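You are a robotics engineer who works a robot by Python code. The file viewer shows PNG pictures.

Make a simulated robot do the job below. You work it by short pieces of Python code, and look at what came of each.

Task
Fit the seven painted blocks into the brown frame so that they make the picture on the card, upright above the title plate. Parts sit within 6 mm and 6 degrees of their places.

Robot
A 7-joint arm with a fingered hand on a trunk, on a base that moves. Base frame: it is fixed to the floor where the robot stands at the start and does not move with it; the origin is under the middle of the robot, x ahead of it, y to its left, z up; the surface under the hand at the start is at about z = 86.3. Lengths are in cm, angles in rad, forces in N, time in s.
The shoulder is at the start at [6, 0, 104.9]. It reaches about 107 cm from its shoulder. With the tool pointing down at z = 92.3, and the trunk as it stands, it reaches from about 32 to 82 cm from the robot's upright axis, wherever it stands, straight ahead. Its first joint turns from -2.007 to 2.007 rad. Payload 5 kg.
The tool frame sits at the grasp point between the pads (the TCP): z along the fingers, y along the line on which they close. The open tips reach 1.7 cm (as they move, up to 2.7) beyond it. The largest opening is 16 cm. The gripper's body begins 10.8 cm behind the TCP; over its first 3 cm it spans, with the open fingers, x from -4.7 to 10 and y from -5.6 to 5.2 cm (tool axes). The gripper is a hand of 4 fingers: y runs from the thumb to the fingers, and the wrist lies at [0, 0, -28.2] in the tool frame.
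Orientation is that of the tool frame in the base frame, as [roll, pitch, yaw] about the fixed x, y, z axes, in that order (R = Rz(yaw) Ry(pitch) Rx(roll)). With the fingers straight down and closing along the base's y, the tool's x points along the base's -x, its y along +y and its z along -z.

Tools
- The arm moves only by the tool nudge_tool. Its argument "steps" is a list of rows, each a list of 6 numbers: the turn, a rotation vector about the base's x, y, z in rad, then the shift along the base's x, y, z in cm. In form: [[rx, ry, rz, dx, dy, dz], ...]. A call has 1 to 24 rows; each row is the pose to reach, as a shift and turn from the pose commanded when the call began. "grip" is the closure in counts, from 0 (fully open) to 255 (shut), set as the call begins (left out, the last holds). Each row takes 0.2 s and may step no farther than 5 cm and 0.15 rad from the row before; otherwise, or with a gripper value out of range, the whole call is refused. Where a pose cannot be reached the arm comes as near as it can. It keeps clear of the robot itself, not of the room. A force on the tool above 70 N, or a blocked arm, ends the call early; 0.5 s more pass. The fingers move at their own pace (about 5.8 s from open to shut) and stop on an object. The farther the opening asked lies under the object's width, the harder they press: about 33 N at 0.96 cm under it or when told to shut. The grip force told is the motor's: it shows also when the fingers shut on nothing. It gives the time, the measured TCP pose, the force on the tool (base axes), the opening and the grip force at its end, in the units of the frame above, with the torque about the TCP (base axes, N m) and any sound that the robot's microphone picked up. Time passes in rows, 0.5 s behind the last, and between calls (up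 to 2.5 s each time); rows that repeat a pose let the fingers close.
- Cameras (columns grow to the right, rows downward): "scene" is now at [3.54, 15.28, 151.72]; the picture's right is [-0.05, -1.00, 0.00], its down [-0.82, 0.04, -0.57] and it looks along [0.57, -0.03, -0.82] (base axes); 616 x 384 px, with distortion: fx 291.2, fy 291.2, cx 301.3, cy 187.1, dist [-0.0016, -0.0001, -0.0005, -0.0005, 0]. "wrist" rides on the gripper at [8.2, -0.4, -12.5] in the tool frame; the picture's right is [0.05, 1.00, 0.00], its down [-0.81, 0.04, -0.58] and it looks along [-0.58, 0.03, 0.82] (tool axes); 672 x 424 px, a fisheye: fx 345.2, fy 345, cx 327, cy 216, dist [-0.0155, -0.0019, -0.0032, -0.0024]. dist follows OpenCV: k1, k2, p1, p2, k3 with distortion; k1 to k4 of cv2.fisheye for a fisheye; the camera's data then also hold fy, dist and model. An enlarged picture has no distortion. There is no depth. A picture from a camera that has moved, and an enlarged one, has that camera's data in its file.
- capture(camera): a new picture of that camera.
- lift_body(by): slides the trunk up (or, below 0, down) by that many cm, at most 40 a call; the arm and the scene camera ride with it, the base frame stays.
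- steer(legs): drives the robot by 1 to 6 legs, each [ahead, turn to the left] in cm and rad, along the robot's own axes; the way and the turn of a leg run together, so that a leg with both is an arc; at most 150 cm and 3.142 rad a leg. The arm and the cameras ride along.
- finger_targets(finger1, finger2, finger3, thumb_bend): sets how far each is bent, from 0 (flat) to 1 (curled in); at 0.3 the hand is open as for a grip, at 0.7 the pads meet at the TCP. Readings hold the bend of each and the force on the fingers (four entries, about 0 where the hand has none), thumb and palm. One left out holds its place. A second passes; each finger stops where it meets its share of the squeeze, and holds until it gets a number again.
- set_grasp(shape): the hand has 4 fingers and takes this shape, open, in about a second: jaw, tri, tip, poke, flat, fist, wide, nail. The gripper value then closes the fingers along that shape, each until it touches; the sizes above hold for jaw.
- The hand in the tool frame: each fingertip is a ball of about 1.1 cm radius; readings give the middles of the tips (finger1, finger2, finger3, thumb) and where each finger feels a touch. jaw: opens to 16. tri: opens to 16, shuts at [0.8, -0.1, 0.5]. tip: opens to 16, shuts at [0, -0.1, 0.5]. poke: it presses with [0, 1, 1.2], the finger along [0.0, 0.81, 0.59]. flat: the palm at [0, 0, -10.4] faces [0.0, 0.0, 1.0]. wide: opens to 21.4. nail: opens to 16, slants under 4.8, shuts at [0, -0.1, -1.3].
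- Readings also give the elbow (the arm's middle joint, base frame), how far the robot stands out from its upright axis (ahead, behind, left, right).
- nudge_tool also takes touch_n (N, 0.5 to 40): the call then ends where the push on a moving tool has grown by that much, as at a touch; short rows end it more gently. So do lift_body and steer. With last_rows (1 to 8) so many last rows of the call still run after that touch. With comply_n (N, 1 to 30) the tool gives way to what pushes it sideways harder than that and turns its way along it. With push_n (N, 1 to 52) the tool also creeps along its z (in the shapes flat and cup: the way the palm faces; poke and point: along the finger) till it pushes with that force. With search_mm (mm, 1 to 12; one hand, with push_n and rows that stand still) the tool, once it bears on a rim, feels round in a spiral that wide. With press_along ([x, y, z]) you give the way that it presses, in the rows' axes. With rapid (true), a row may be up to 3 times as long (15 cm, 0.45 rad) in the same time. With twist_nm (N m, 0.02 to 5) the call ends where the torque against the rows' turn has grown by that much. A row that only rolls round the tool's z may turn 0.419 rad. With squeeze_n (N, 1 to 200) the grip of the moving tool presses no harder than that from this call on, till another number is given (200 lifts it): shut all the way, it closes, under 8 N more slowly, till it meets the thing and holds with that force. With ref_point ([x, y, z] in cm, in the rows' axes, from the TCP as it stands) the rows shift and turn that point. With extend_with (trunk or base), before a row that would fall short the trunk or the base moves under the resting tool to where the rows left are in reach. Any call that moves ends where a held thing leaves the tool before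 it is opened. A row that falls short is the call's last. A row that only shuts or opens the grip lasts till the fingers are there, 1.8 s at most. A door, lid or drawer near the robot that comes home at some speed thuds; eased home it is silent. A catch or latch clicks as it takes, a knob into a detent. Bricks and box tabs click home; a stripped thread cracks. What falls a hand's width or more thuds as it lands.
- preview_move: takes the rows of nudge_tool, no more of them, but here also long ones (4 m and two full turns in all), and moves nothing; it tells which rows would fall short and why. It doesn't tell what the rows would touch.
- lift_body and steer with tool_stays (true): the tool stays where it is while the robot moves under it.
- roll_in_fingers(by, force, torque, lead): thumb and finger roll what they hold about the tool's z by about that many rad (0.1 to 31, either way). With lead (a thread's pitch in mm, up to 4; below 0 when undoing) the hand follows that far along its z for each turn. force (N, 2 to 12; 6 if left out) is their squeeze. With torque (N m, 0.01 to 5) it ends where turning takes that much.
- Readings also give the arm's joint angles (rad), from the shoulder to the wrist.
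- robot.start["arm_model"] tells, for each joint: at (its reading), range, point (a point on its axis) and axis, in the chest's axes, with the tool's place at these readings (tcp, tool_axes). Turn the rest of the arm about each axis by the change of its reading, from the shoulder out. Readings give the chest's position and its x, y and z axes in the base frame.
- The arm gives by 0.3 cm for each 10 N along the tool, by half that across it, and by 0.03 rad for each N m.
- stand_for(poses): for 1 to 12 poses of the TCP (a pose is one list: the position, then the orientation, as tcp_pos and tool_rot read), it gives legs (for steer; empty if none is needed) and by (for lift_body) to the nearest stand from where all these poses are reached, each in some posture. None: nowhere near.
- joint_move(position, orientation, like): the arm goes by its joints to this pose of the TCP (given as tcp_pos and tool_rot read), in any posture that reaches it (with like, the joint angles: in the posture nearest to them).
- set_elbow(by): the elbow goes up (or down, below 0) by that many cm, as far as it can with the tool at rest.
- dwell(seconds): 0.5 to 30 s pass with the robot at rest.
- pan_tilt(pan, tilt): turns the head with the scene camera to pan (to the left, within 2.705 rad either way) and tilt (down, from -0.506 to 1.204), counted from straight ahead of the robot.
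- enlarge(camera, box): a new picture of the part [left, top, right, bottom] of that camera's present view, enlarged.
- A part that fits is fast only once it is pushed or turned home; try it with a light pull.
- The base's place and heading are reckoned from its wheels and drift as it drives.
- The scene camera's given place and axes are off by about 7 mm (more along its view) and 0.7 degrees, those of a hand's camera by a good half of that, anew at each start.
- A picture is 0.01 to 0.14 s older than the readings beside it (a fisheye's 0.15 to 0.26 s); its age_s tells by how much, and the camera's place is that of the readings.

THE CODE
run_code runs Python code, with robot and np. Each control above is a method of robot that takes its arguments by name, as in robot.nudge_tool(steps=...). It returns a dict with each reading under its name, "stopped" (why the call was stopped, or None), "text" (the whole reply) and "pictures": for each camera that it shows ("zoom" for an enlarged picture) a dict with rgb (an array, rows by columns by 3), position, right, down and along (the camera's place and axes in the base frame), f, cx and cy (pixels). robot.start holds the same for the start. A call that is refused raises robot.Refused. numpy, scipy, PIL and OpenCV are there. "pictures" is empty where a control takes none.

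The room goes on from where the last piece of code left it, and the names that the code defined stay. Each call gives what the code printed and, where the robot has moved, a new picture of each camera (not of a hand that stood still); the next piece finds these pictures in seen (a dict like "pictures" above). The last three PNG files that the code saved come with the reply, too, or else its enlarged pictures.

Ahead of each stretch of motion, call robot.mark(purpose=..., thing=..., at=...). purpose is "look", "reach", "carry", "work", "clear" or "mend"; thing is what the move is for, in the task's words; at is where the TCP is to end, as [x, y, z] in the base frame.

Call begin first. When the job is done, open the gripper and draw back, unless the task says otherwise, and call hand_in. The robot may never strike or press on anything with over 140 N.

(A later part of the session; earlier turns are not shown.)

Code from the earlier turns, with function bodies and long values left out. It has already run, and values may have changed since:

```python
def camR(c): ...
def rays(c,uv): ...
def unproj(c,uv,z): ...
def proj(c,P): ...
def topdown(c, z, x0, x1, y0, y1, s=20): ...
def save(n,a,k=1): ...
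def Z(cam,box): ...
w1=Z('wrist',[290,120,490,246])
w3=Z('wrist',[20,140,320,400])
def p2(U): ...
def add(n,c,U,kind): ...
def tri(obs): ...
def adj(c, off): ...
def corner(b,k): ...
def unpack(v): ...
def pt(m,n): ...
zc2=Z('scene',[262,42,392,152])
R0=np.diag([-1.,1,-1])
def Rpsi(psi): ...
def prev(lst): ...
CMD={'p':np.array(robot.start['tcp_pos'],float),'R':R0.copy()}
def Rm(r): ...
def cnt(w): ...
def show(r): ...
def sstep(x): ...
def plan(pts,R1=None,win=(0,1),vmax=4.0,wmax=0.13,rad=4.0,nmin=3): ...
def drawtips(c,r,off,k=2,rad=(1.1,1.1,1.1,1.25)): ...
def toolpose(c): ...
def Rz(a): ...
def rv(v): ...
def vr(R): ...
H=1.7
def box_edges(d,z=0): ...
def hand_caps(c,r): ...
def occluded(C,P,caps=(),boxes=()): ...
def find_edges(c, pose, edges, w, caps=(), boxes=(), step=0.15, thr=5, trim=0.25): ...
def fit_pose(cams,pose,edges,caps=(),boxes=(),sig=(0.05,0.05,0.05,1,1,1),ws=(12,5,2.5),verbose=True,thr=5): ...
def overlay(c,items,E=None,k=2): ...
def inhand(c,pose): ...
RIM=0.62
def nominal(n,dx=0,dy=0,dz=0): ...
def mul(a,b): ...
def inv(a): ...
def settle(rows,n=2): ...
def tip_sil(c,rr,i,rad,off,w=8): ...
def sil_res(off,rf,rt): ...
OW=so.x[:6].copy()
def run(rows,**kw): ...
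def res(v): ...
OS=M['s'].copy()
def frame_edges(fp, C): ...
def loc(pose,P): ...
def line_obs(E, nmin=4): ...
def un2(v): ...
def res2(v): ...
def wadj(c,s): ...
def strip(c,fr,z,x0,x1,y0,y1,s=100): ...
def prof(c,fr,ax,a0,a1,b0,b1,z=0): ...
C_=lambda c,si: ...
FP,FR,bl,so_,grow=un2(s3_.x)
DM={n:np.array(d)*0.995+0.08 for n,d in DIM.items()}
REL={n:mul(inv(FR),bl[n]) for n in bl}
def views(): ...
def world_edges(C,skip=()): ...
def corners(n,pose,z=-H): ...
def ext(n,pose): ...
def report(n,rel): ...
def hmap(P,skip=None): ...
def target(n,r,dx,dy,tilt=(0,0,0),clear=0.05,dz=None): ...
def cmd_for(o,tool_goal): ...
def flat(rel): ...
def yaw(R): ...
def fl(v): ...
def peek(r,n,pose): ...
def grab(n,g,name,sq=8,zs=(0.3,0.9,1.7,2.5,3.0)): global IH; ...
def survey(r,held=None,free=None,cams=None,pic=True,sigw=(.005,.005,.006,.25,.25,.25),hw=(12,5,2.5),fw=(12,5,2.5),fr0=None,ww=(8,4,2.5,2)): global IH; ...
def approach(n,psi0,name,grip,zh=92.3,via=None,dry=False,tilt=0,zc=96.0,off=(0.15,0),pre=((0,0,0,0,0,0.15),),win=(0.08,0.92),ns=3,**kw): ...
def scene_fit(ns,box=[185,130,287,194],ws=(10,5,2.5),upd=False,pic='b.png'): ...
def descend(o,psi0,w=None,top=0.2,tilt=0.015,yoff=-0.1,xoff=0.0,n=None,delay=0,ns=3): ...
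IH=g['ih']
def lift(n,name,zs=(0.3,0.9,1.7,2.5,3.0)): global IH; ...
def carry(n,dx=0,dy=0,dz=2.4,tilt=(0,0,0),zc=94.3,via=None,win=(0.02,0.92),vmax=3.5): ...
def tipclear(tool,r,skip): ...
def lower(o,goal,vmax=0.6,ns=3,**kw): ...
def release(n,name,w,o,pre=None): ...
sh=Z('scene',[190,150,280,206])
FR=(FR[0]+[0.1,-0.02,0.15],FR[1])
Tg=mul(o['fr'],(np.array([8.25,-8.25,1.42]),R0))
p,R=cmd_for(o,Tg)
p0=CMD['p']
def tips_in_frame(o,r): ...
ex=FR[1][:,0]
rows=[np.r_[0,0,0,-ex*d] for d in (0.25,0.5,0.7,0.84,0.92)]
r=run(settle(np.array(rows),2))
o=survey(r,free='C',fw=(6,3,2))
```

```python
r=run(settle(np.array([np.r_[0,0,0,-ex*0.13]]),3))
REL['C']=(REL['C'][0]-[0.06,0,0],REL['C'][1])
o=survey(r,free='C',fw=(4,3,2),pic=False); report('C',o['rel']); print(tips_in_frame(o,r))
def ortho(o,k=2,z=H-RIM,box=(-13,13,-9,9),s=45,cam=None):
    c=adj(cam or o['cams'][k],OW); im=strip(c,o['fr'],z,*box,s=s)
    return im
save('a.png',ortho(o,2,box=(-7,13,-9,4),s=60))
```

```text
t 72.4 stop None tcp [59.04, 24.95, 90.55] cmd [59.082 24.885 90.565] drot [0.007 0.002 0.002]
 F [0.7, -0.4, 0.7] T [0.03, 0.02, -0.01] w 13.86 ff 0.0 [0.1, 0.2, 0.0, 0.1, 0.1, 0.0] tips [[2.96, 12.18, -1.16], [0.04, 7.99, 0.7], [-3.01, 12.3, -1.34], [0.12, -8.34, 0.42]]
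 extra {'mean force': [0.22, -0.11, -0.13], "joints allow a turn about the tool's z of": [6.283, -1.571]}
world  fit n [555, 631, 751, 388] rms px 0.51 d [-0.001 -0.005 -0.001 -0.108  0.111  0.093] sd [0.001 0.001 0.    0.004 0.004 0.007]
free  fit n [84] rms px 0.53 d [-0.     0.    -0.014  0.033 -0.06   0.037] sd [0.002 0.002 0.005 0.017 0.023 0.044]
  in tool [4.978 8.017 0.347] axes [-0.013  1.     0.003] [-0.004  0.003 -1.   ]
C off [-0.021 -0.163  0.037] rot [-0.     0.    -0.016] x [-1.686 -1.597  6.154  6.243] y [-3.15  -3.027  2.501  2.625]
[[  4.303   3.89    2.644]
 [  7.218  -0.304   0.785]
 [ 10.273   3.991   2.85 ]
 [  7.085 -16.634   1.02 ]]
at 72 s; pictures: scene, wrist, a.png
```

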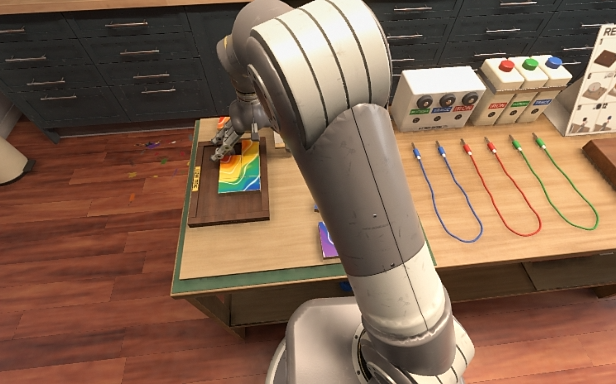

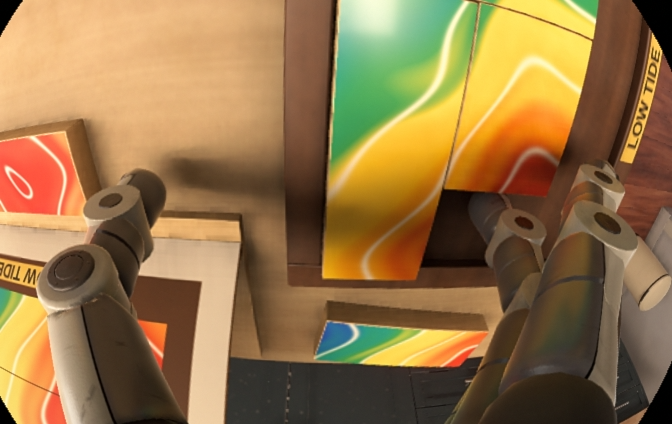

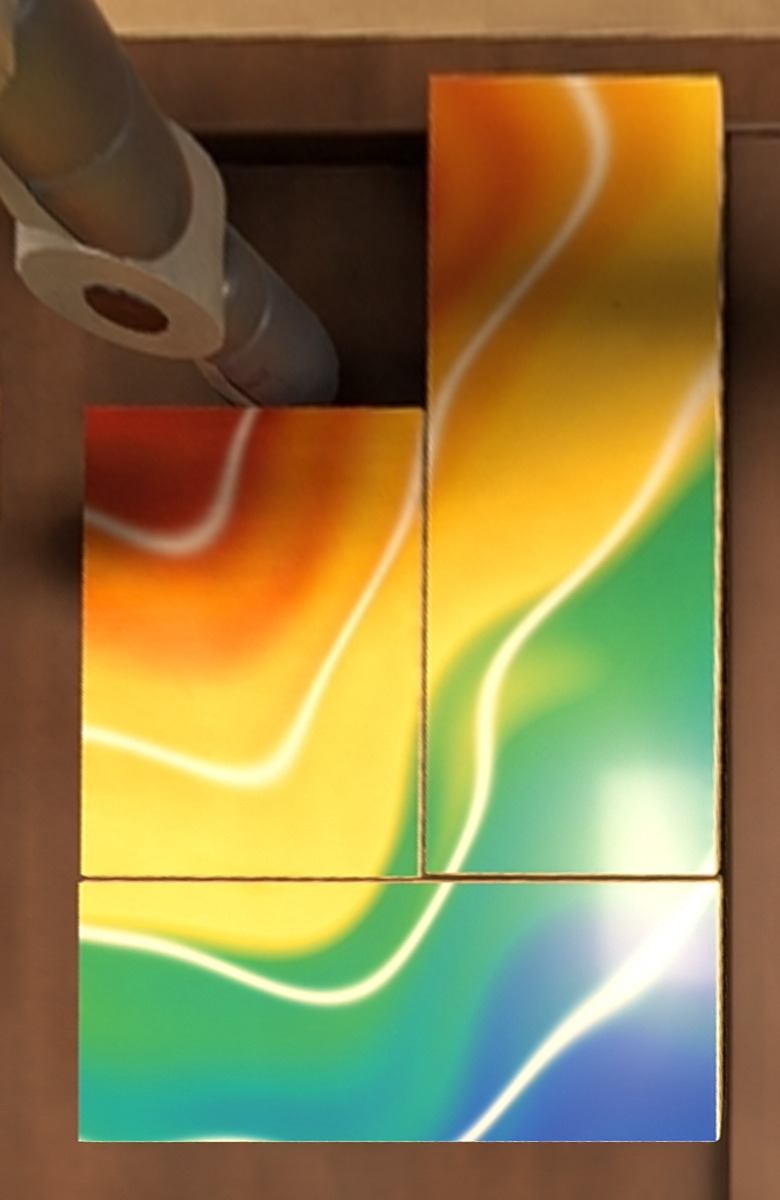

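```python
REL['C']=(nominal('C',0.0,-0.11)[0],Rz(-0.009)@nominal('C')[1])
sa=wadj(adj(zc2,OS),so_[0]); wa=wadj(adj(w3,OW),so_[1])
PP={n:tri([(sa,p2(a)),(wa,p2(b))]) for n,a,b in [('standL',(252,737),(1256,215)),('BL',(290,653),(1211,288)),('BR',(951,602),(577,287)),('AD',(452,284),(975,603))]}
print(PP); P1,P2,P3=PP['BL'][0],PP['BR'][0],PP['AD'][0]
cn=np.cross(P2-P1,P3-P1); cn/=np.linalg.norm(cn); print(cn)
for U in [(1210,858),(1256,245)]:
    d=rays(wa,p2(U))[0]; print('card edge',wa['position']+d*((P1-wa['position'])@cn)/(d@cn))
print('support foot',unproj(wadj(adj(w1,OW),so_[1]),p2((20,1025)),87.3))
print(mul(FR,REL['B'])[0])
```

```text
{'standL': (array([61.999, 20.859, 88.008]), np.float64(0.021332263716509797)), 'BL': (array([64.564, 19.056, 90.259]), np.float64(0.004115586775569256)), 'BR': (array([65.921, -9.097, 90.169]), np.float64(0.0043074191317767204)), 'AD': (array([ 71.182,  11.891, 103.02 ]), np.float64(0.032287614826521475))}
[-0.897 -0.045  0.44 ]
card edge [ 74.353  21.353 110.444]
card edge [63.411 20.856 88.091]
support foot [[76.438 21.461 87.3  ]]
[72.035 32.053 89.029]
at 72 s; pictures: none, as the robot has not moved
```

```python
b=mul(FR,REL['B']); p0=CMD['p']; tg=np.r_[b[0][:2]+[0.05,0.15],92.4]; Rg=Rpsi(yaw(b[1]))@rv([-0.012,0,0])
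rows=settle(plan([[p0[0]+0.6,p0[1],94.3],[61,33.2,94.3],[tg[0],33.0,94.3],tg],Rg,win=(.15,.85),rad=3,vmax=3),3); print(len(rows)); print(rows[:,3:]+p0)
tx=robot.preview_move(steps=rows.tolist())['text']; print(tx); assert tx.startswith('every')
robot.mark(purpose='reach',thing='long rainbow block',at=fl([tg[0],tg[1],89.15]))
r=run(rows)
o=survey(r,free='B'); print(o['rel'][0]-REL['B'][0],yaw(o['rel'][1])-yaw(REL['B'][1]))
```

```text
14
[[59.164 24.885 91.074]
 [59.412 24.935 92.569]
 [59.927 26.57  94.159]
 [60.379 29.28  94.3  ]
 [61.148 31.902 94.3  ]
 [63.507 33.132 94.3  ]
 [66.266 33.105 94.3  ]
 [69.024 33.055 94.3  ]
 [71.444 32.873 93.969]
 [72.085 32.392 92.85 ]
 [72.085 32.203 92.4  ]
 [72.085 32.203 92.4  ]
 [72.085 32.203 92.4  ]
 [72.085 32.203 92.4  ]]
every row is in reach
fingertips at the last pose, as now bent (base frame): [[70.4, 44.7, 93.7], [72.9, 40.2, 91.8], [76.3, 44.1, 93.8], [71.2, 24.0, 91.8]]
t 75.3 stop None tcp [72.13, 32.36, 92.35] cmd [72.085 32.203 92.4  ] drot [0.003 0.004 0.004]
 F [0.0, -0.2, 0.1] T [0.01, 0.02, 0.03] w 13.86 ff 0.1 [0.0, 0.0, 0.0, 0.0, 0.0, 0.0] tips [[2.96, 12.18, -1.16], [0.04, 7.99, 0.7], [-3.01, 12.3, -1.34], [0.12, -8.34, 0.42]]
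 extra {'mean force': [0.3, 0.15, -0.02], "joints allow a turn about the tool's z of": [5.585, -1.571]}
world  fit n [124, 241, 136, 0] rms px 0.44 d [ 0.001 -0.     0.001  0.047  0.156 -0.119] sd [0.001 0.004 0.001 0.005 0.012 0.038]
free  fit n [216] rms px 0.37 d [-0.    -0.     0.    -0.012 -0.049  0.074] sd [0.002 0.002 0.003 0.017 0.015 0.029]
  in tool [ 0.107 -0.293  3.42 ] axes [-1.    -0.003 -0.004] [ 0.004  0.016 -1.   ]
[-0.014 -0.048  0.074] 0.00012234710994801778
at 75 s; pictures: scene, wrist, a.png
```

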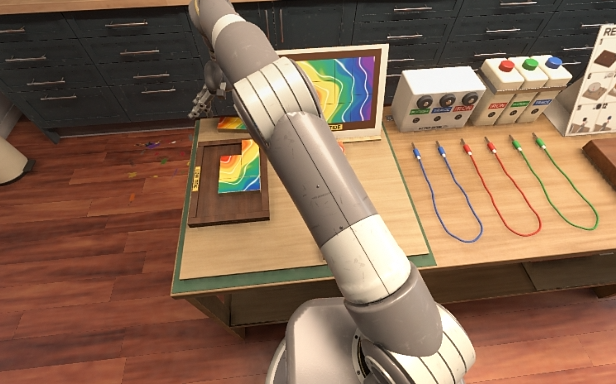

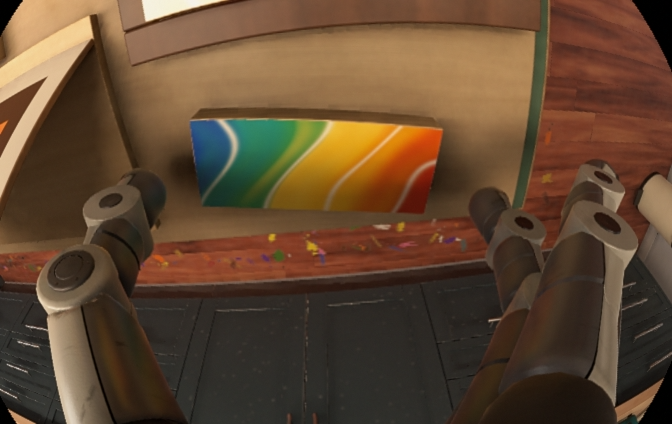

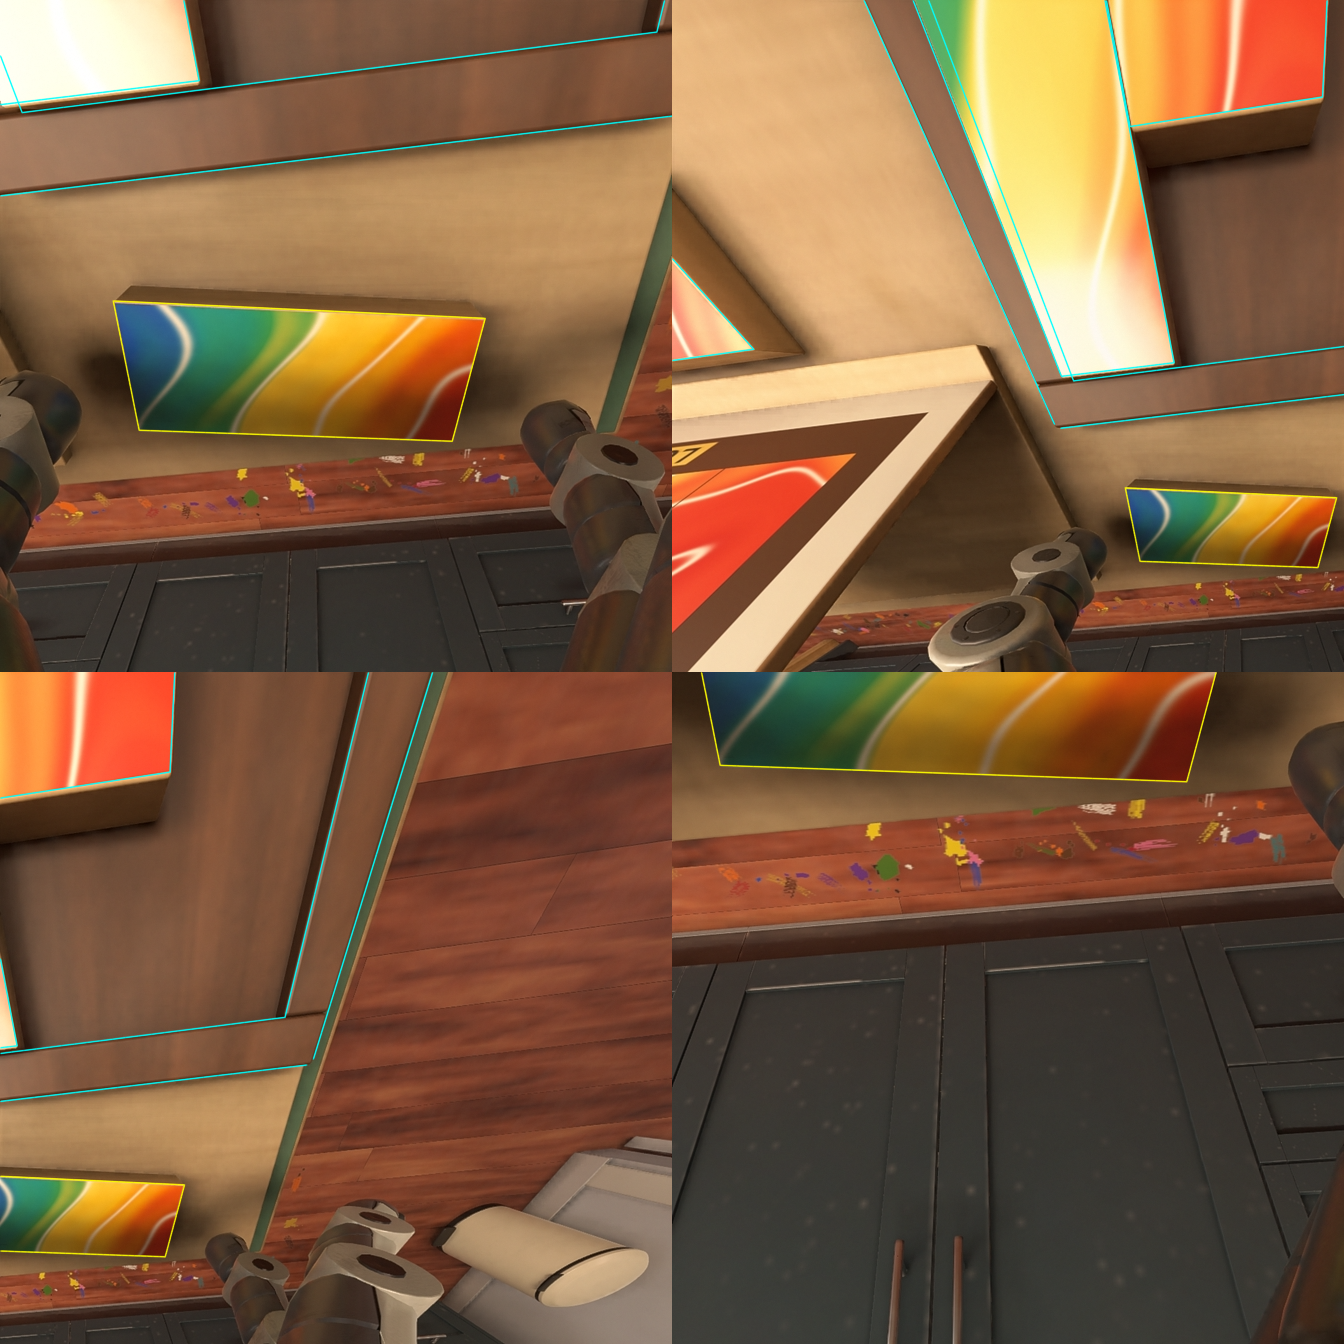

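```python
def close(n,g,under=0.68,want=0.10,xoff=0.0):
    # want: tool z of the block's top at the thumb's end
    global IH
    ih=g['ih']; zt=ih[0][2]-ih[1][1,2]*max(DM[n])/2; dz=float(np.clip(want-zt,-0.25,0.15)); dx=g['tp'][1]@[ih[0][0]-xoff,0,0]
    print('top at thumb',zt,'at finger',2*ih[0][2]-zt,'dz',dz,'dx',dx)
    r=run([[0,0,0,dx[0],dx[1],dz]]*4,grip=cnt(max(DM[n])-under)); print(r['bend'])
    g=peek(r,n,g['pf']); IH=g['ih']; return r,g
r=descend(o,0,top=0.2,tilt=0.014,yoff=-0.15)
g=peek(r,'B',o['pf'])
r,g=close('B',g)
```

```text
move [-0.125 -0.075 -3.222] [-0.003 -0.003 -0.004]
t 77.0 stop None tcp [71.95, 32.31, 89.23] cmd [71.96  32.128 89.178] drot [ 0.004  0.    -0.001]
 F [0.1, -0.1, 0.2] T [-0.03, 0.02, -0.01] w 13.86 ff 0.0 [0.0, 0.1, 0.0, 0.0, 0.0, 0.0] tips [[2.96, 12.18, -1.16], [0.04, 7.99, 0.7], [-3.01, 12.3, -1.34], [0.12, -8.34, 0.42]]
 extra {'mean force': [0.15, 0.14, -0.23], "joints allow a turn about the tool's z of": [5.585, -1.571]}
  fit n [216] rms px 0.49 d [ 0.001 -0.004  0.005 -0.074 -0.022  0.005] sd [0.007 0.005 0.005 0.017 0.025 0.021]
  in tool [ 0.074 -0.115  0.14 ] x axis [-1.     0.01   0.001] normal [-0.     0.013 -1.   ]
top at thumb 0.058704266431901325 at finger 0.22064509801879797 dz 0.04129573356809868 dx [-0.073  0.008 -0.   ]
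t 78.9 stop None tcp [71.87, 32.17, 89.1] cmd [71.886 32.136 89.219] drot [0.002 0.001 0.003]
 F [0.6, -0.7, 0.1] T [0.0, 0.0, 0.01] w 12.22 ff 8.2 [0.0, 5.9, 0.0, 0.1, 5.8, 0.0] tips [[2.96, 9.67, 0.33], [-0.01, 6.72, 0.69], [-3.02, 10.46, 0.06], [-0.03, -7.49, 0.46]]
 extra {'mean force': [0.07, -0.34, 0.81], 'touch': [None, [-0.04, 5.94, 0.56], None, [0.07, -6.53, 0.47]], "joints allow a turn about the tool's z of": [5.585, -1.571]}
[0.25, 0.41, 0.18, 0.38]
  fit n [187] rms px 0.48 d [-0.001 -0.     0.002 -0.11  -0.247  0.054] sd [0.007 0.005 0.005 0.019 0.026 0.027]
  in tool [ 0.026 -0.286  0.233] x axis [-1.     0.011 -0.003] normal [ 0.003  0.011 -1.   ]
at 79 s; pictures: scene, wrist, a.png
```

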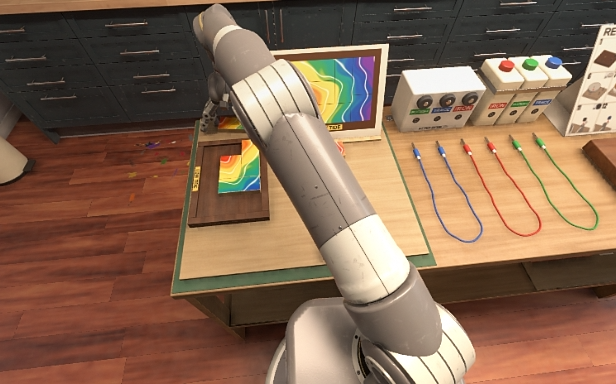

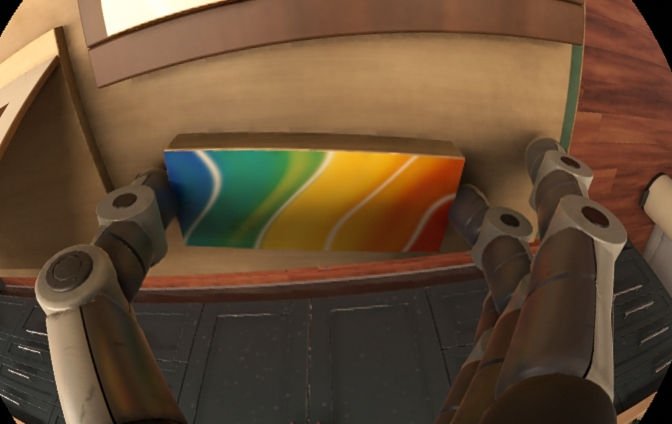

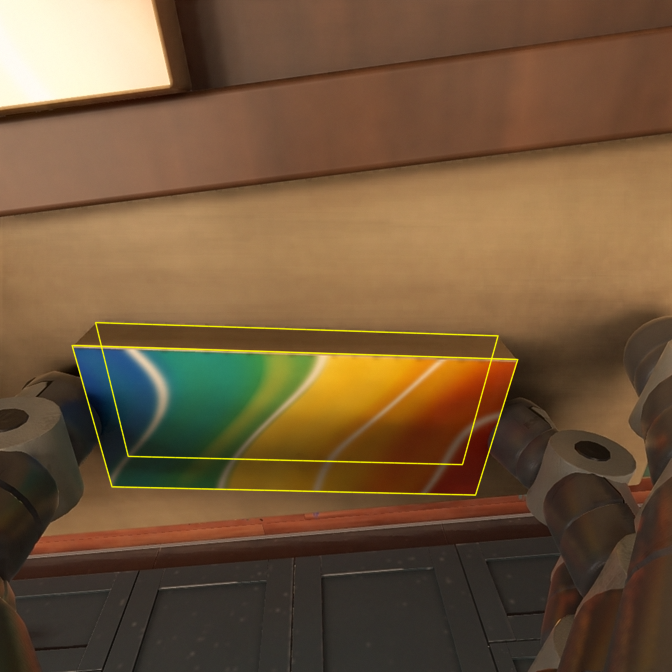

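```python
r=lift('B','long rainbow block')
r=carry('B',dx=0.0,dz=2.5)
o=survey(r,held='B'); print(r['bend'])
```

```text
t 80.4 stop None tcp [71.95, 32.14, 92.2] cmd [71.886 32.136 92.219] drot [ 0.004 -0.001  0.001]
 F [-0.9, -0.3, -1.0] T [0.01, -0.01, 0.01] w 12.31 ff 22.7 [0.1, 17.7, 0.1, 0.1, 17.7, 0.0] tips [[3.01, 9.45, 0.41], [0.02, 6.58, 0.6], [-3.01, 10.24, 0.25], [-0.03, -7.5, 0.52]]
 extra {'touch': [None, [-0.01, 5.87, 0.52], None, [0.05, -6.48, 0.49]], "joints allow a turn about the tool's z of": [5.585, -1.571]}
  fit n [182] rms px 0.56 d [0.001 0.002 0.005 0.015 0.003 0.045] sd [0.007 0.006 0.006 0.022 0.028 0.031]
  in tool [ 0.012 -0.281  0.188] x axis [-1.     0.016 -0.002] normal [ 0.002  0.01  -1.   ]
20 rows
every row is in reach
fingertips at the last pose, as now bent (base frame): [[61.1, 41.6, 92.7], [58.3, 38.5, 92.4], [62.0, 35.6, 92.9], [44.2, 38.0, 92.4]]
t 84.6 stop None tcp [51.74, 38.37, 93.05] cmd [51.702 38.223 93.008] drot [0.001 0.002 0.004]
 F [1.0, 0.8, -0.3] T [0.01, -0.03, 0.02] w 12.3 ff 23.7 [0.1, 20.9, 0.0, 0.1, 20.8, 0.1] tips [[2.97, 9.53, 0.45], [0.02, 6.58, 0.6], [-3.01, 10.24, 0.25], [-0.07, -7.42, 0.47]]
 extra {'mean force': [-0.33, -0.15, -0.93], 'touch': [None, [0.04, 5.92, 0.63], None, [-0.01, -6.47, 0.53]], "joints allow a turn about the tool's z of": [4.363, -3.491]}
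held  fit n [163] rms px 0.38 d [ 0.009  0.007 -0.009 -0.012 -0.041 -0.019] sd [0.006 0.009 0.006 0.031 0.019 0.028]
  in hand [-0.028 -0.295  0.208] normal [-0.007  0.016 -1.   ]
world  fit n [841, 601, 461, 890] rms px 0.54 d [-0.004  0.003  0.002 -0.119 -0.039 -0.011] sd [0.001 0.001 0.    0.007 0.006 0.011]
B off [0.102 0.079 2.649] rot [ 0.013  0.006 -0.005] x [-6.021 -5.993  6.297  6.325] y [2.918 2.985 7.973 8.039]
[0.27, 0.42, 0.19, 0.37]
at 85 s; pictures: scene, wrist, a.png
```

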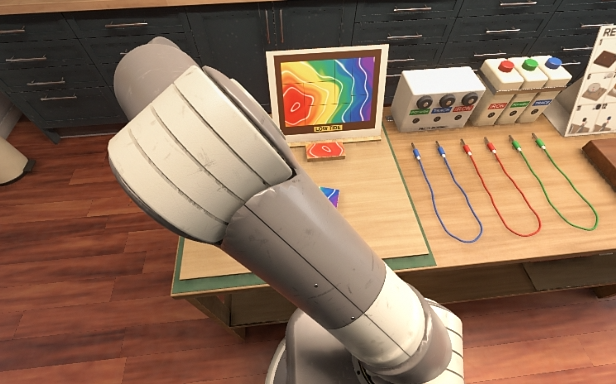

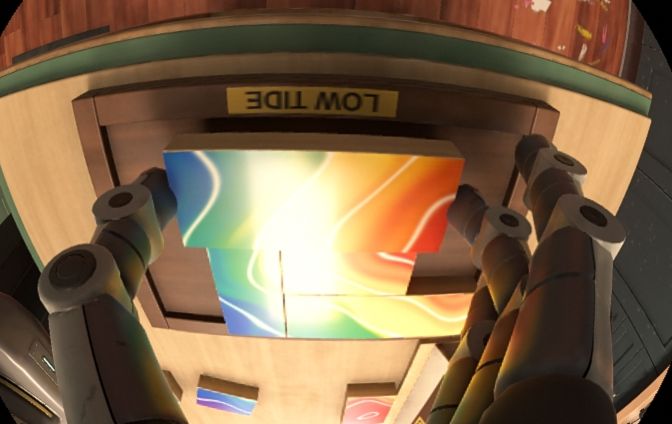

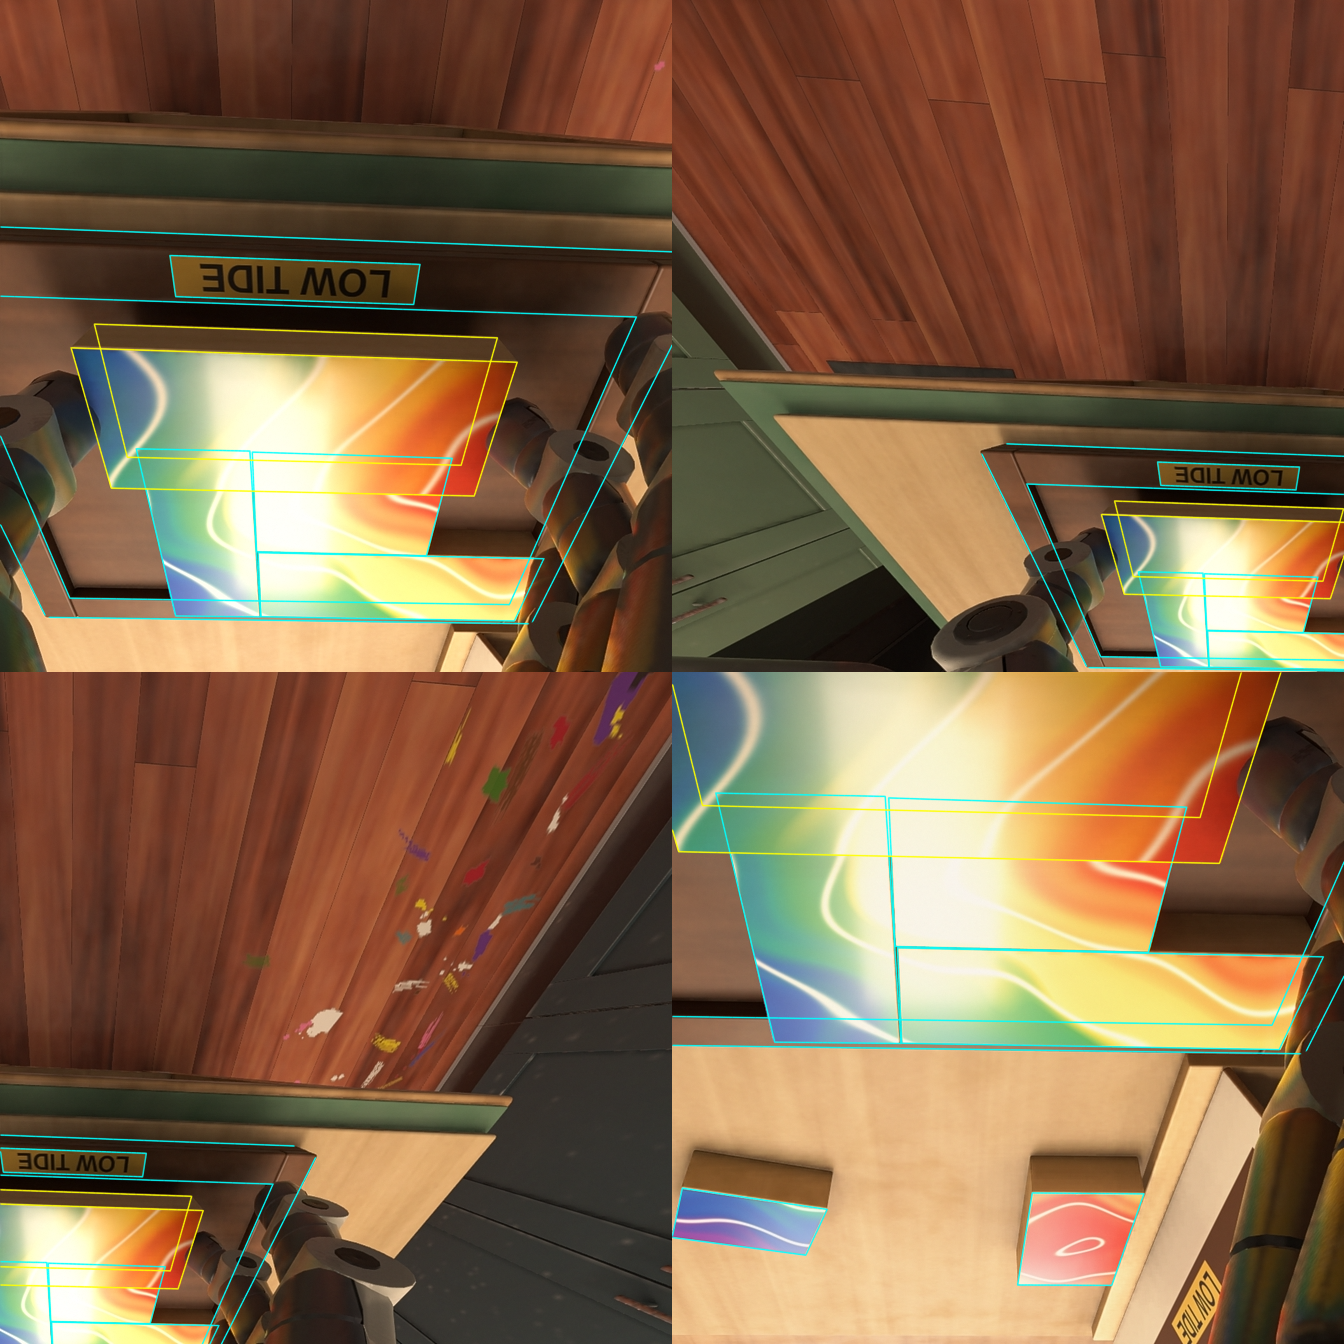

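```python
goal=target('B',r,-0.03,0.0,(0.003,0,0),clear=0.12)
r=lower(o,goal)
o=survey(r,held='B',hw=(3,2.5,2)); print(tipclear(mul(inv(o['fr']),o['tp']),r,'B'))
```

```text
clearances [0.12  0.554 0.977 0.265 0.326] dz 0.3335527907284025
move [-0.146 -0.075 -2.313] [-0.01  -0.006  0.005]
t 86.5 stop None tcp [51.58, 38.32, 90.77] cmd [51.556 38.148 90.695] drot [-0.001 -0.004  0.   ]
 F [0.2, 0.4, 0.2] T [0.02, 0.0, -0.05] w 12.3 ff 23.0 [0.1, 20.9, 0.0, 0.0, 21.0, 0.0] tips [[2.97, 9.53, 0.45], [0.02, 6.58, 0.6], [-3.01, 10.24, 0.25], [-0.07, -7.42, 0.47]]
 extra {'mean force': [0.33, 0.24, -0.79], 'touch': [None, [0.02, 5.88, 0.57], None, [0.05, -6.48, 0.47]], "joints allow a turn about the tool's z of": [4.363, -3.491]}
held  fit n [132] rms px 0.42 d [ 0.     0.    -0.     0.003  0.008  0.012] sd [0.004 0.004 0.003 0.017 0.015 0.023]
  in hand [-0.02  -0.291  0.196] normal [-0.007  0.016 -1.   ]
world  fit n [833, 555, 312, 830] rms px 0.49 d [-0.004  0.003  0.    -0.128 -0.106 -0.073] sd [0.001 0.001 0.    0.005 0.006 0.008]
B off [0.091 0.026 0.308] rot [ 0.003 -0.004 -0.005] x [-6.03  -6.006  6.288  6.312] y [2.87  2.927 7.925 7.982]
[0.122 0.544 0.981 0.196]
at 87 s; pictures: scene, wrist, a.png
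```

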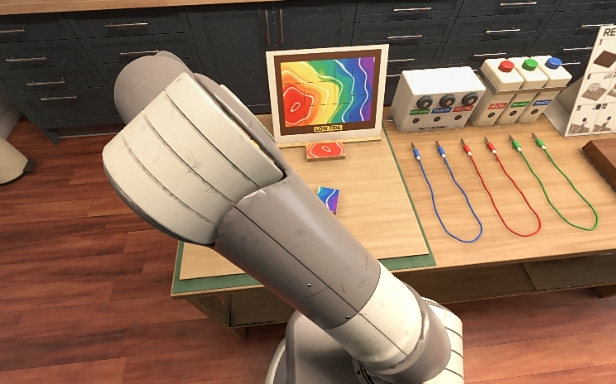

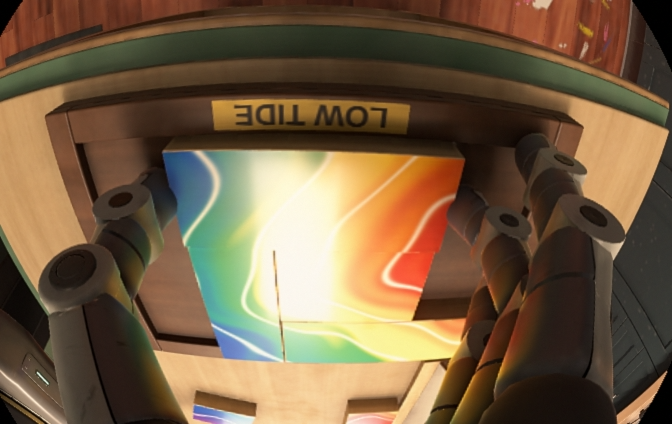

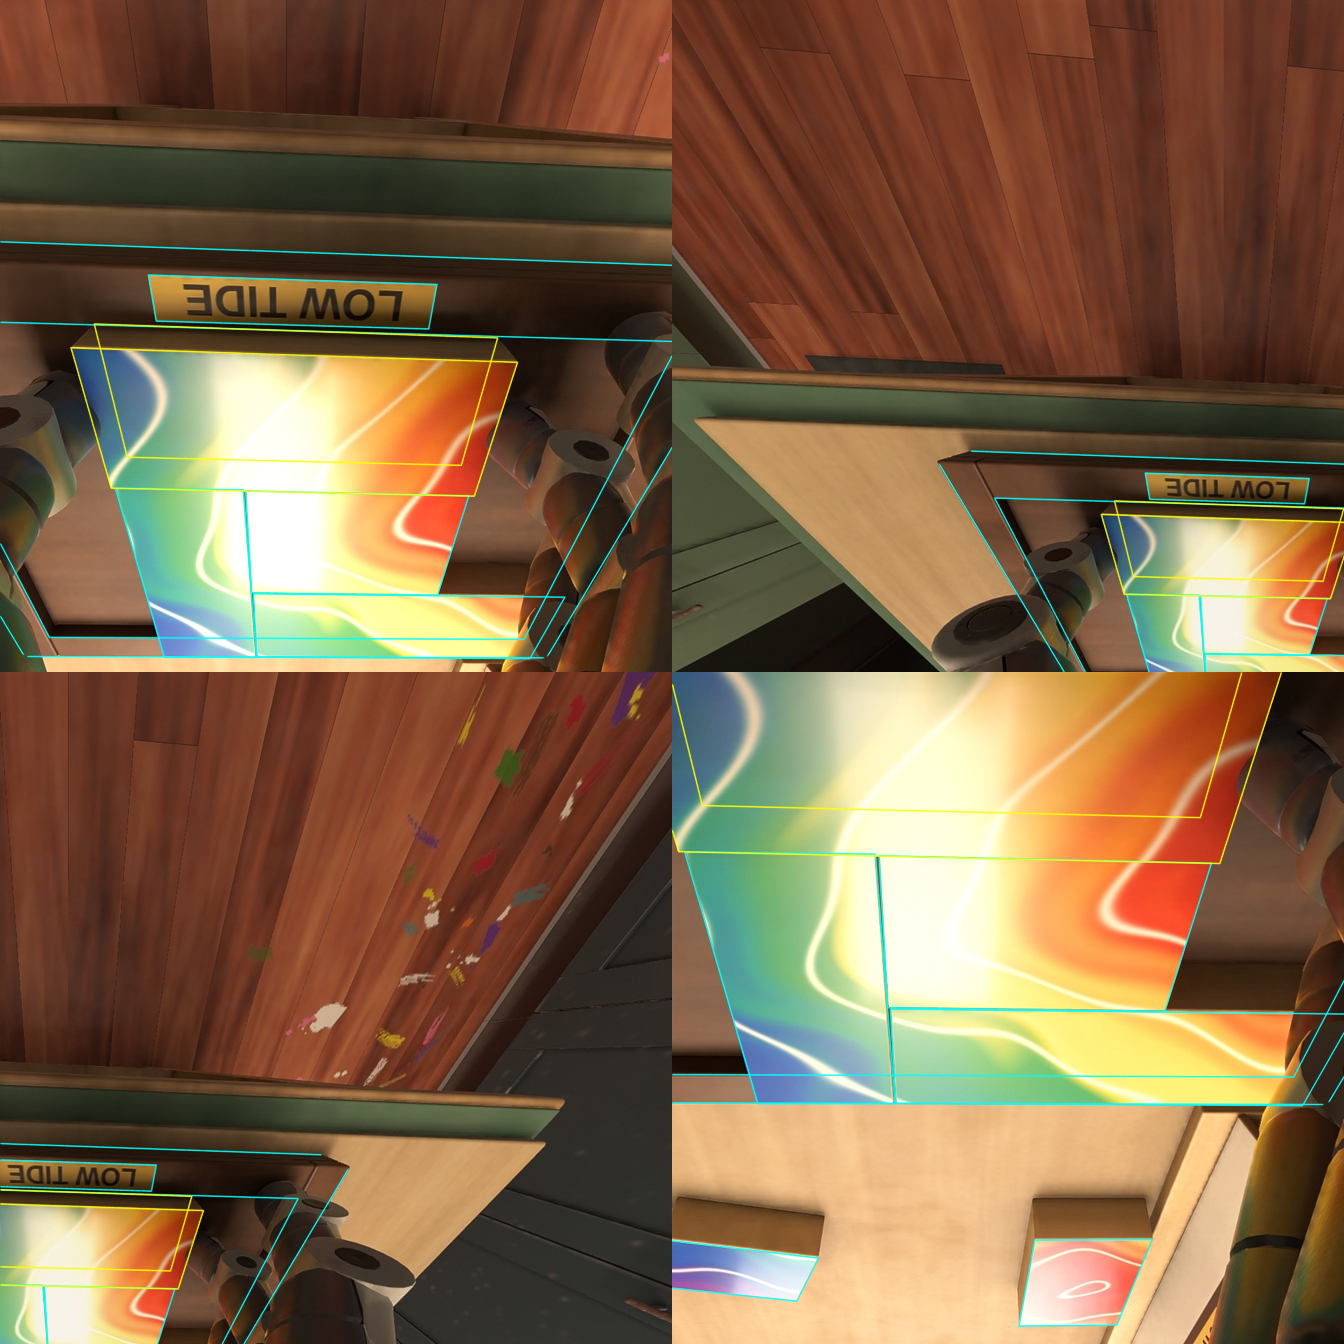

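```python
r=run(settle(np.array([np.r_[0,0,0.002,-ex*0.14+[0,-0.02,-0.03]]]),3))
o=survey(r,held='B',hw=(3,2.5,2),pic=False)
if abs(o['rel'][0][0]-0.01)<0.07:
    r=release('B','long rainbow block',14.4,o)
    o=survey(r,free='B',fw=(5,3,2),pic=False); report('B',o['rel'])
    c=Z('wrist',[90,60,590,400]); save('a.png',ortho(o,cam=c))
```

```text
t 87.4 stop None tcp [51.57, 38.19, 90.56] cmd [51.416 38.121 90.665] drot [-0.001 -0.004 -0.004]
 F [-0.5, -0.3, -0.3] T [0.01, 0.0, -0.01] w 12.3 ff 22.8 [0.0, 20.9, 0.1, 0.0, 20.9, 0.1] tips [[2.97, 9.53, 0.45], [0.02, 6.58, 0.6], [-3.01, 10.24, 0.25], [-0.07, -7.42, 0.47]]
 extra {'mean force': [-0.06, 0.2, -0.65], 'touch': [None, [0.05, 5.9, 0.64], None, [0.0, -6.52, 0.49]], "joints allow a turn about the tool's z of": [4.363, -3.491]}
held  fit n [187] rms px 0.50 d [ 0.001 -0.    -0.     0.     0.002  0.   ] sd [0.003 0.004 0.003 0.017 0.015 0.022]
  in hand [-0.018 -0.291  0.195] normal [-0.008  0.016 -1.   ]
world  fit n [823, 545, 312, 840] rms px 0.49 d [-0.005  0.002 -0.001 -0.184 -0.067 -0.019] sd [0.001 0.001 0.    0.005 0.006 0.008]
B off [-0.081 -0.014  0.218] rot [ 0.004 -0.004 -0.005] x [-6.204 -6.177  6.115  6.141] y [2.827 2.891 7.882 7.946]
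t 89.5 stop None tcp [51.57, 38.19, 90.59] cmd [51.416 38.121 90.665] drot [-0.001 -0.004 -0.002]
 F [-0.4, -0.3, 0.8] T [0.01, 0.02, 0.0] w 14.38 ff 0.1 [0.1, 0.0, 0.0, 0.0, 0.0, 0.1] tips [[3.01, 12.2, -1.28], [0.03, 8.33, 0.55], [-3.11, 11.91, -0.9], [0.07, -8.48, 0.46]]
 extra {'mean force': [0.04, 0.01, -0.31], "joints allow a turn about the tool's z of": [4.363, -3.491]}
[0.02, 0.34, 0.05, 0.34]
world  fit n [984, 628, 405, 959] rms px 0.52 d [-0.005  0.002 -0.001 -0.194 -0.064 -0.031] sd [0.    0.001 0.    0.005 0.006 0.007]
free  fit n [220] rms px 0.41 d [ 0.001  0.    -0.002  0.032 -0.007  0.009] sd [0.002 0.002 0.003 0.013 0.016 0.02 ]
  in tool [-0.017 -0.258  0.447] axes [-1.     0.004  0.004] [-0.004  0.02  -1.   ]
B off [-0.05  -0.021  0.009] rot [ 0.001  0.    -0.008] x [-6.178 -6.14   6.14   6.178] y [2.805 2.898 7.86  7.953]
at 90 s; pictures: scene, wrist, a.png
```

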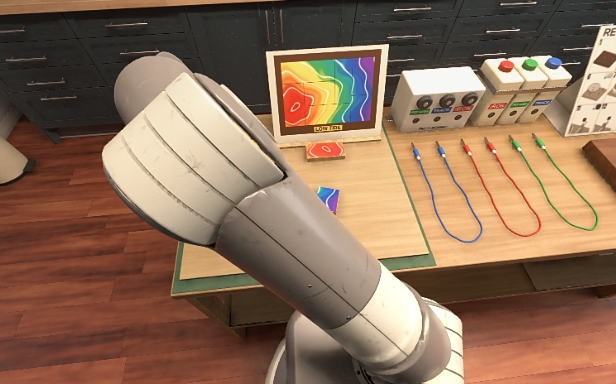

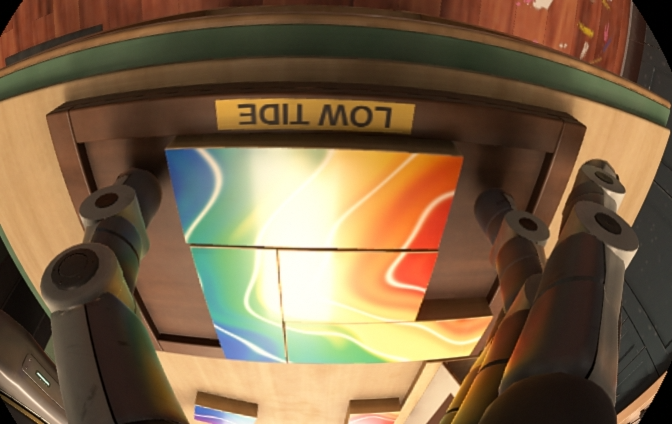

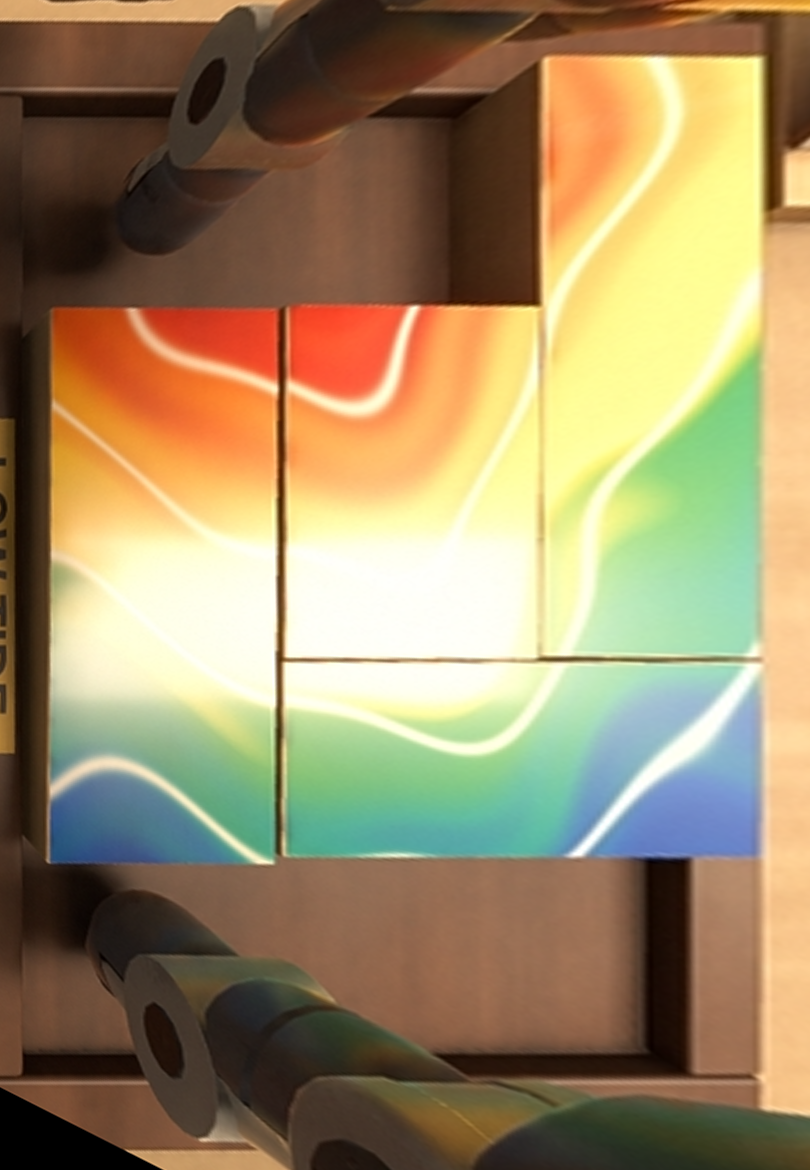

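```python
REL['B']=flat(o['rel']); oB=o
c0=g['cam']; tp=toolpose(c0); ca=adj(c0,OW)
def on_x(uv,x):
    d=tp[1].T@rays(ca,uv)[0]; C=loc(tp,ca['position']); return C+d*(x-C[0])/d[0]
for nm,uv,x,t in [('f 9.45',(563,447),1.2,(5.73,.62)),('t 9.45',(53,422),1.4,(-6.17,.4)),('f 11.9',(602,453),1.2,(7.03,.6)),('t 11.9',(12,418),1.4,(-7.22,.4)),('f 7.1',(573,334),4.2,(4.61,.6)),('t 7.1',(90,423),1.4,(-4.77,.4))]:
    P=on_x(uv,x); print(nm,P,'len',np.hypot(P[1]-t[0],P[2]-t[1]),'slant',np.degrees(np.arctan2(abs(P[1]-t[0]),t[1]-P[2])))
gF,gG=REL['F'],REL['G']
for off in (0,0.5,1.0):
    P=gG[0]+gG[1]@[DM['G'][0]/2,off,0]; print('G end to F',off,-loc(gF,P)[0]-DM['F'][0]/2)
    P=gF[0]+gF[1]@[-DM['F'][0]/2,off,0]; print('F end to G',off,loc(gG,P)[0]-DM['G'][0]/2,loc(gG,P)[1])
b=mul(FR,gG)[0]; p=CMD['p']
print(robot.preview_move(steps=[[0,0,0,0,0,5],[0,0,0]+list(b+[0,0,6]-p),[0,0,0]+list(b+[0,0,.1]-p)])['text'])
print(robot.stand_for(poses=[fl(b+[0,0,.1])+[3.14,0,1.62],fl(mul(FR,REL['A'])[0])+[3.14,0,-3.09],fl(mul(FR,nominal('A'))[0])+[3.14,0,0.05]]))
```

```text
f 9.45 [ 1.2    6.71  -1.879] len 2.6840699943919017 slant 21.4114153688987
t 9.45 [ 1.4   -6.282 -2.001] len 2.403780607996127 slant 2.6735127565997683
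f 11.9 [ 1.2    7.645 -2.077] len 2.7470072319277703 slant 12.928674027761621
t 11.9 [ 1.4   -7.337 -1.9  ] len 2.302521966809635 slant 2.902001794077379
f 7.1 [ 4.2    5.923 -1.726] len 2.670923100204539 slant 29.433226927298666
t 7.1 [ 1.4   -5.384 -1.977] len 2.4550411753182377 slant 14.481092901785676
G end to F 0 2.8421911434786242
F end to G 0 3.151741899596062 0.5676491589117948
G end to F 0.5 2.9902851947609115
F end to G 0.5 3.2998359508783492 1.045213973334716
G end to F 1.0 3.1383792460431943
F end to G 1.0 3.4479300021606365 1.5227787877576375
would fall short: row 3 (row 3: joint 4 at its end (1 is at the shoulder); short by 1.1 cm and 0.0 rad; the last pose is in reach with the trunk moved by -5.0 cm; with extend_with the robot looks for a place from which the rows are in reach)
fingertips at the last pose, as now bent (base frame): [[44.0, 11.1, 90.6], [40.3, 7.9, 88.6], [44.0, 5.1, 90.3], [23.5, 7.2, 88.5]]
{'stopped': None, 'text': 'legs: [[0.0, -1.571], [-15.0, 0.0], [0.0, 1.833]]\nby: 0.0', 'legs': [[0.0, -1.571], [-15.0, 0.0], [0.0, 1.833]], 'by': 0.0, 'pictures': {}}
at 90 s; pictures: scene, wrist
```

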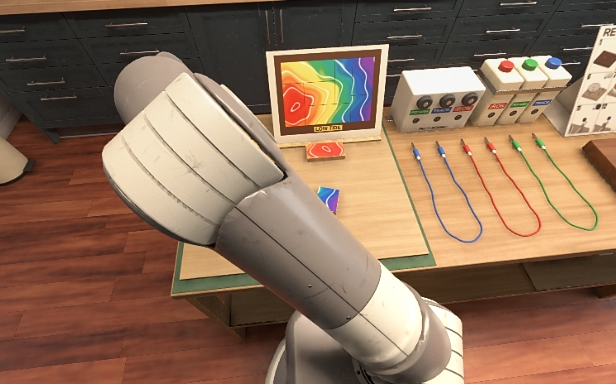

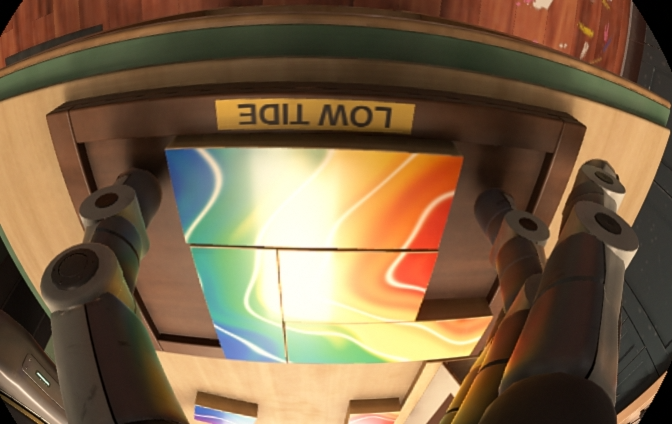

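```python
r=approach('F',-np.pi/2,'small blue block',cnt(7.7),tilt=0.018,pre=None,off=(0.2,0),vmax=3.3,dry=True)
rows=r; print(rows[:4])
b=mul(FR,REL['F'])
robot.mark(purpose='reach',thing='small blue block',at=fl([b[0][0],b[0][1],89.2]))
# the fingers have 1 cm on each side and close at 1.4 cm/s: they are out of the frame before they come near the block
rows[0,5]=max(rows[0,5],0.6); rows[1,5]=max(rows[1,5],1.9); rows[2,5]=max(rows[2,5],3.2)
r=run(settle(rows,3),grip=cnt(7.7))
o=survey(r,free='F'); print(o['rel'][0]-REL['F'][0],yaw(o['rel'][1])-yaw(REL['F'][1]))
```

```text
16 rows
every row is in reach
fingertips at the last pose, as now bent (base frame): [[55.6, 7.5, 93.8], [51.1, 5.6, 91.8], [53.8, 1.8, 93.5], [34.8, 9.8, 91.7]]
[[ 0.    -0.    -0.     0.     0.     0.412]
 [ 0.    -0.    -0.     0.     0.     1.615]
 [ 0.    -0.    -0.005 -0.088 -0.321  3.557]
 [ 0.001 -0.    -0.031 -0.678 -2.478  5.074]]
t 94.2 stop None tcp [43.0, 7.68, 92.17] cmd [43.066  7.6   92.3  ] drot [0.001 0.001 0.005]
 F [-0.6, 0.3, -0.1] T [-0.02, 0.04, -0.01] w 7.64 ff 0.1 [0.0, 0.0, 0.0, 0.1, 0.1, 0.1] tips [[3.03, 12.59, -1.46], [-0.01, 4.85, 0.65], [-3.04, 12.47, -1.53], [-0.02, -5.07, 0.37]]
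 extra {'mean force': [0.09, 0.07, 0.01], "joints allow a turn about the tool's z of": [5.061, -3.142]}
world  fit n [23, 176, 233, 2] rms px 0.36 d [-0.007 -0.001 -0.002  0.1    0.068 -0.255] sd [0.002 0.002 0.001 0.022 0.014 0.046]
free  fit n [154] rms px 0.40 d [-0.     0.     0.002  0.062 -0.036 -0.029] sd [0.002 0.002 0.006 0.014 0.025 0.041]
  in tool [-0.086 -0.049  3.415] axes [-0.005  1.     0.012] [ 0.01   0.012 -1.   ]
[ 0.06  -0.038 -0.029] 0.002003172549370602
at 94 s; pictures: scene, wrist, a.png
```

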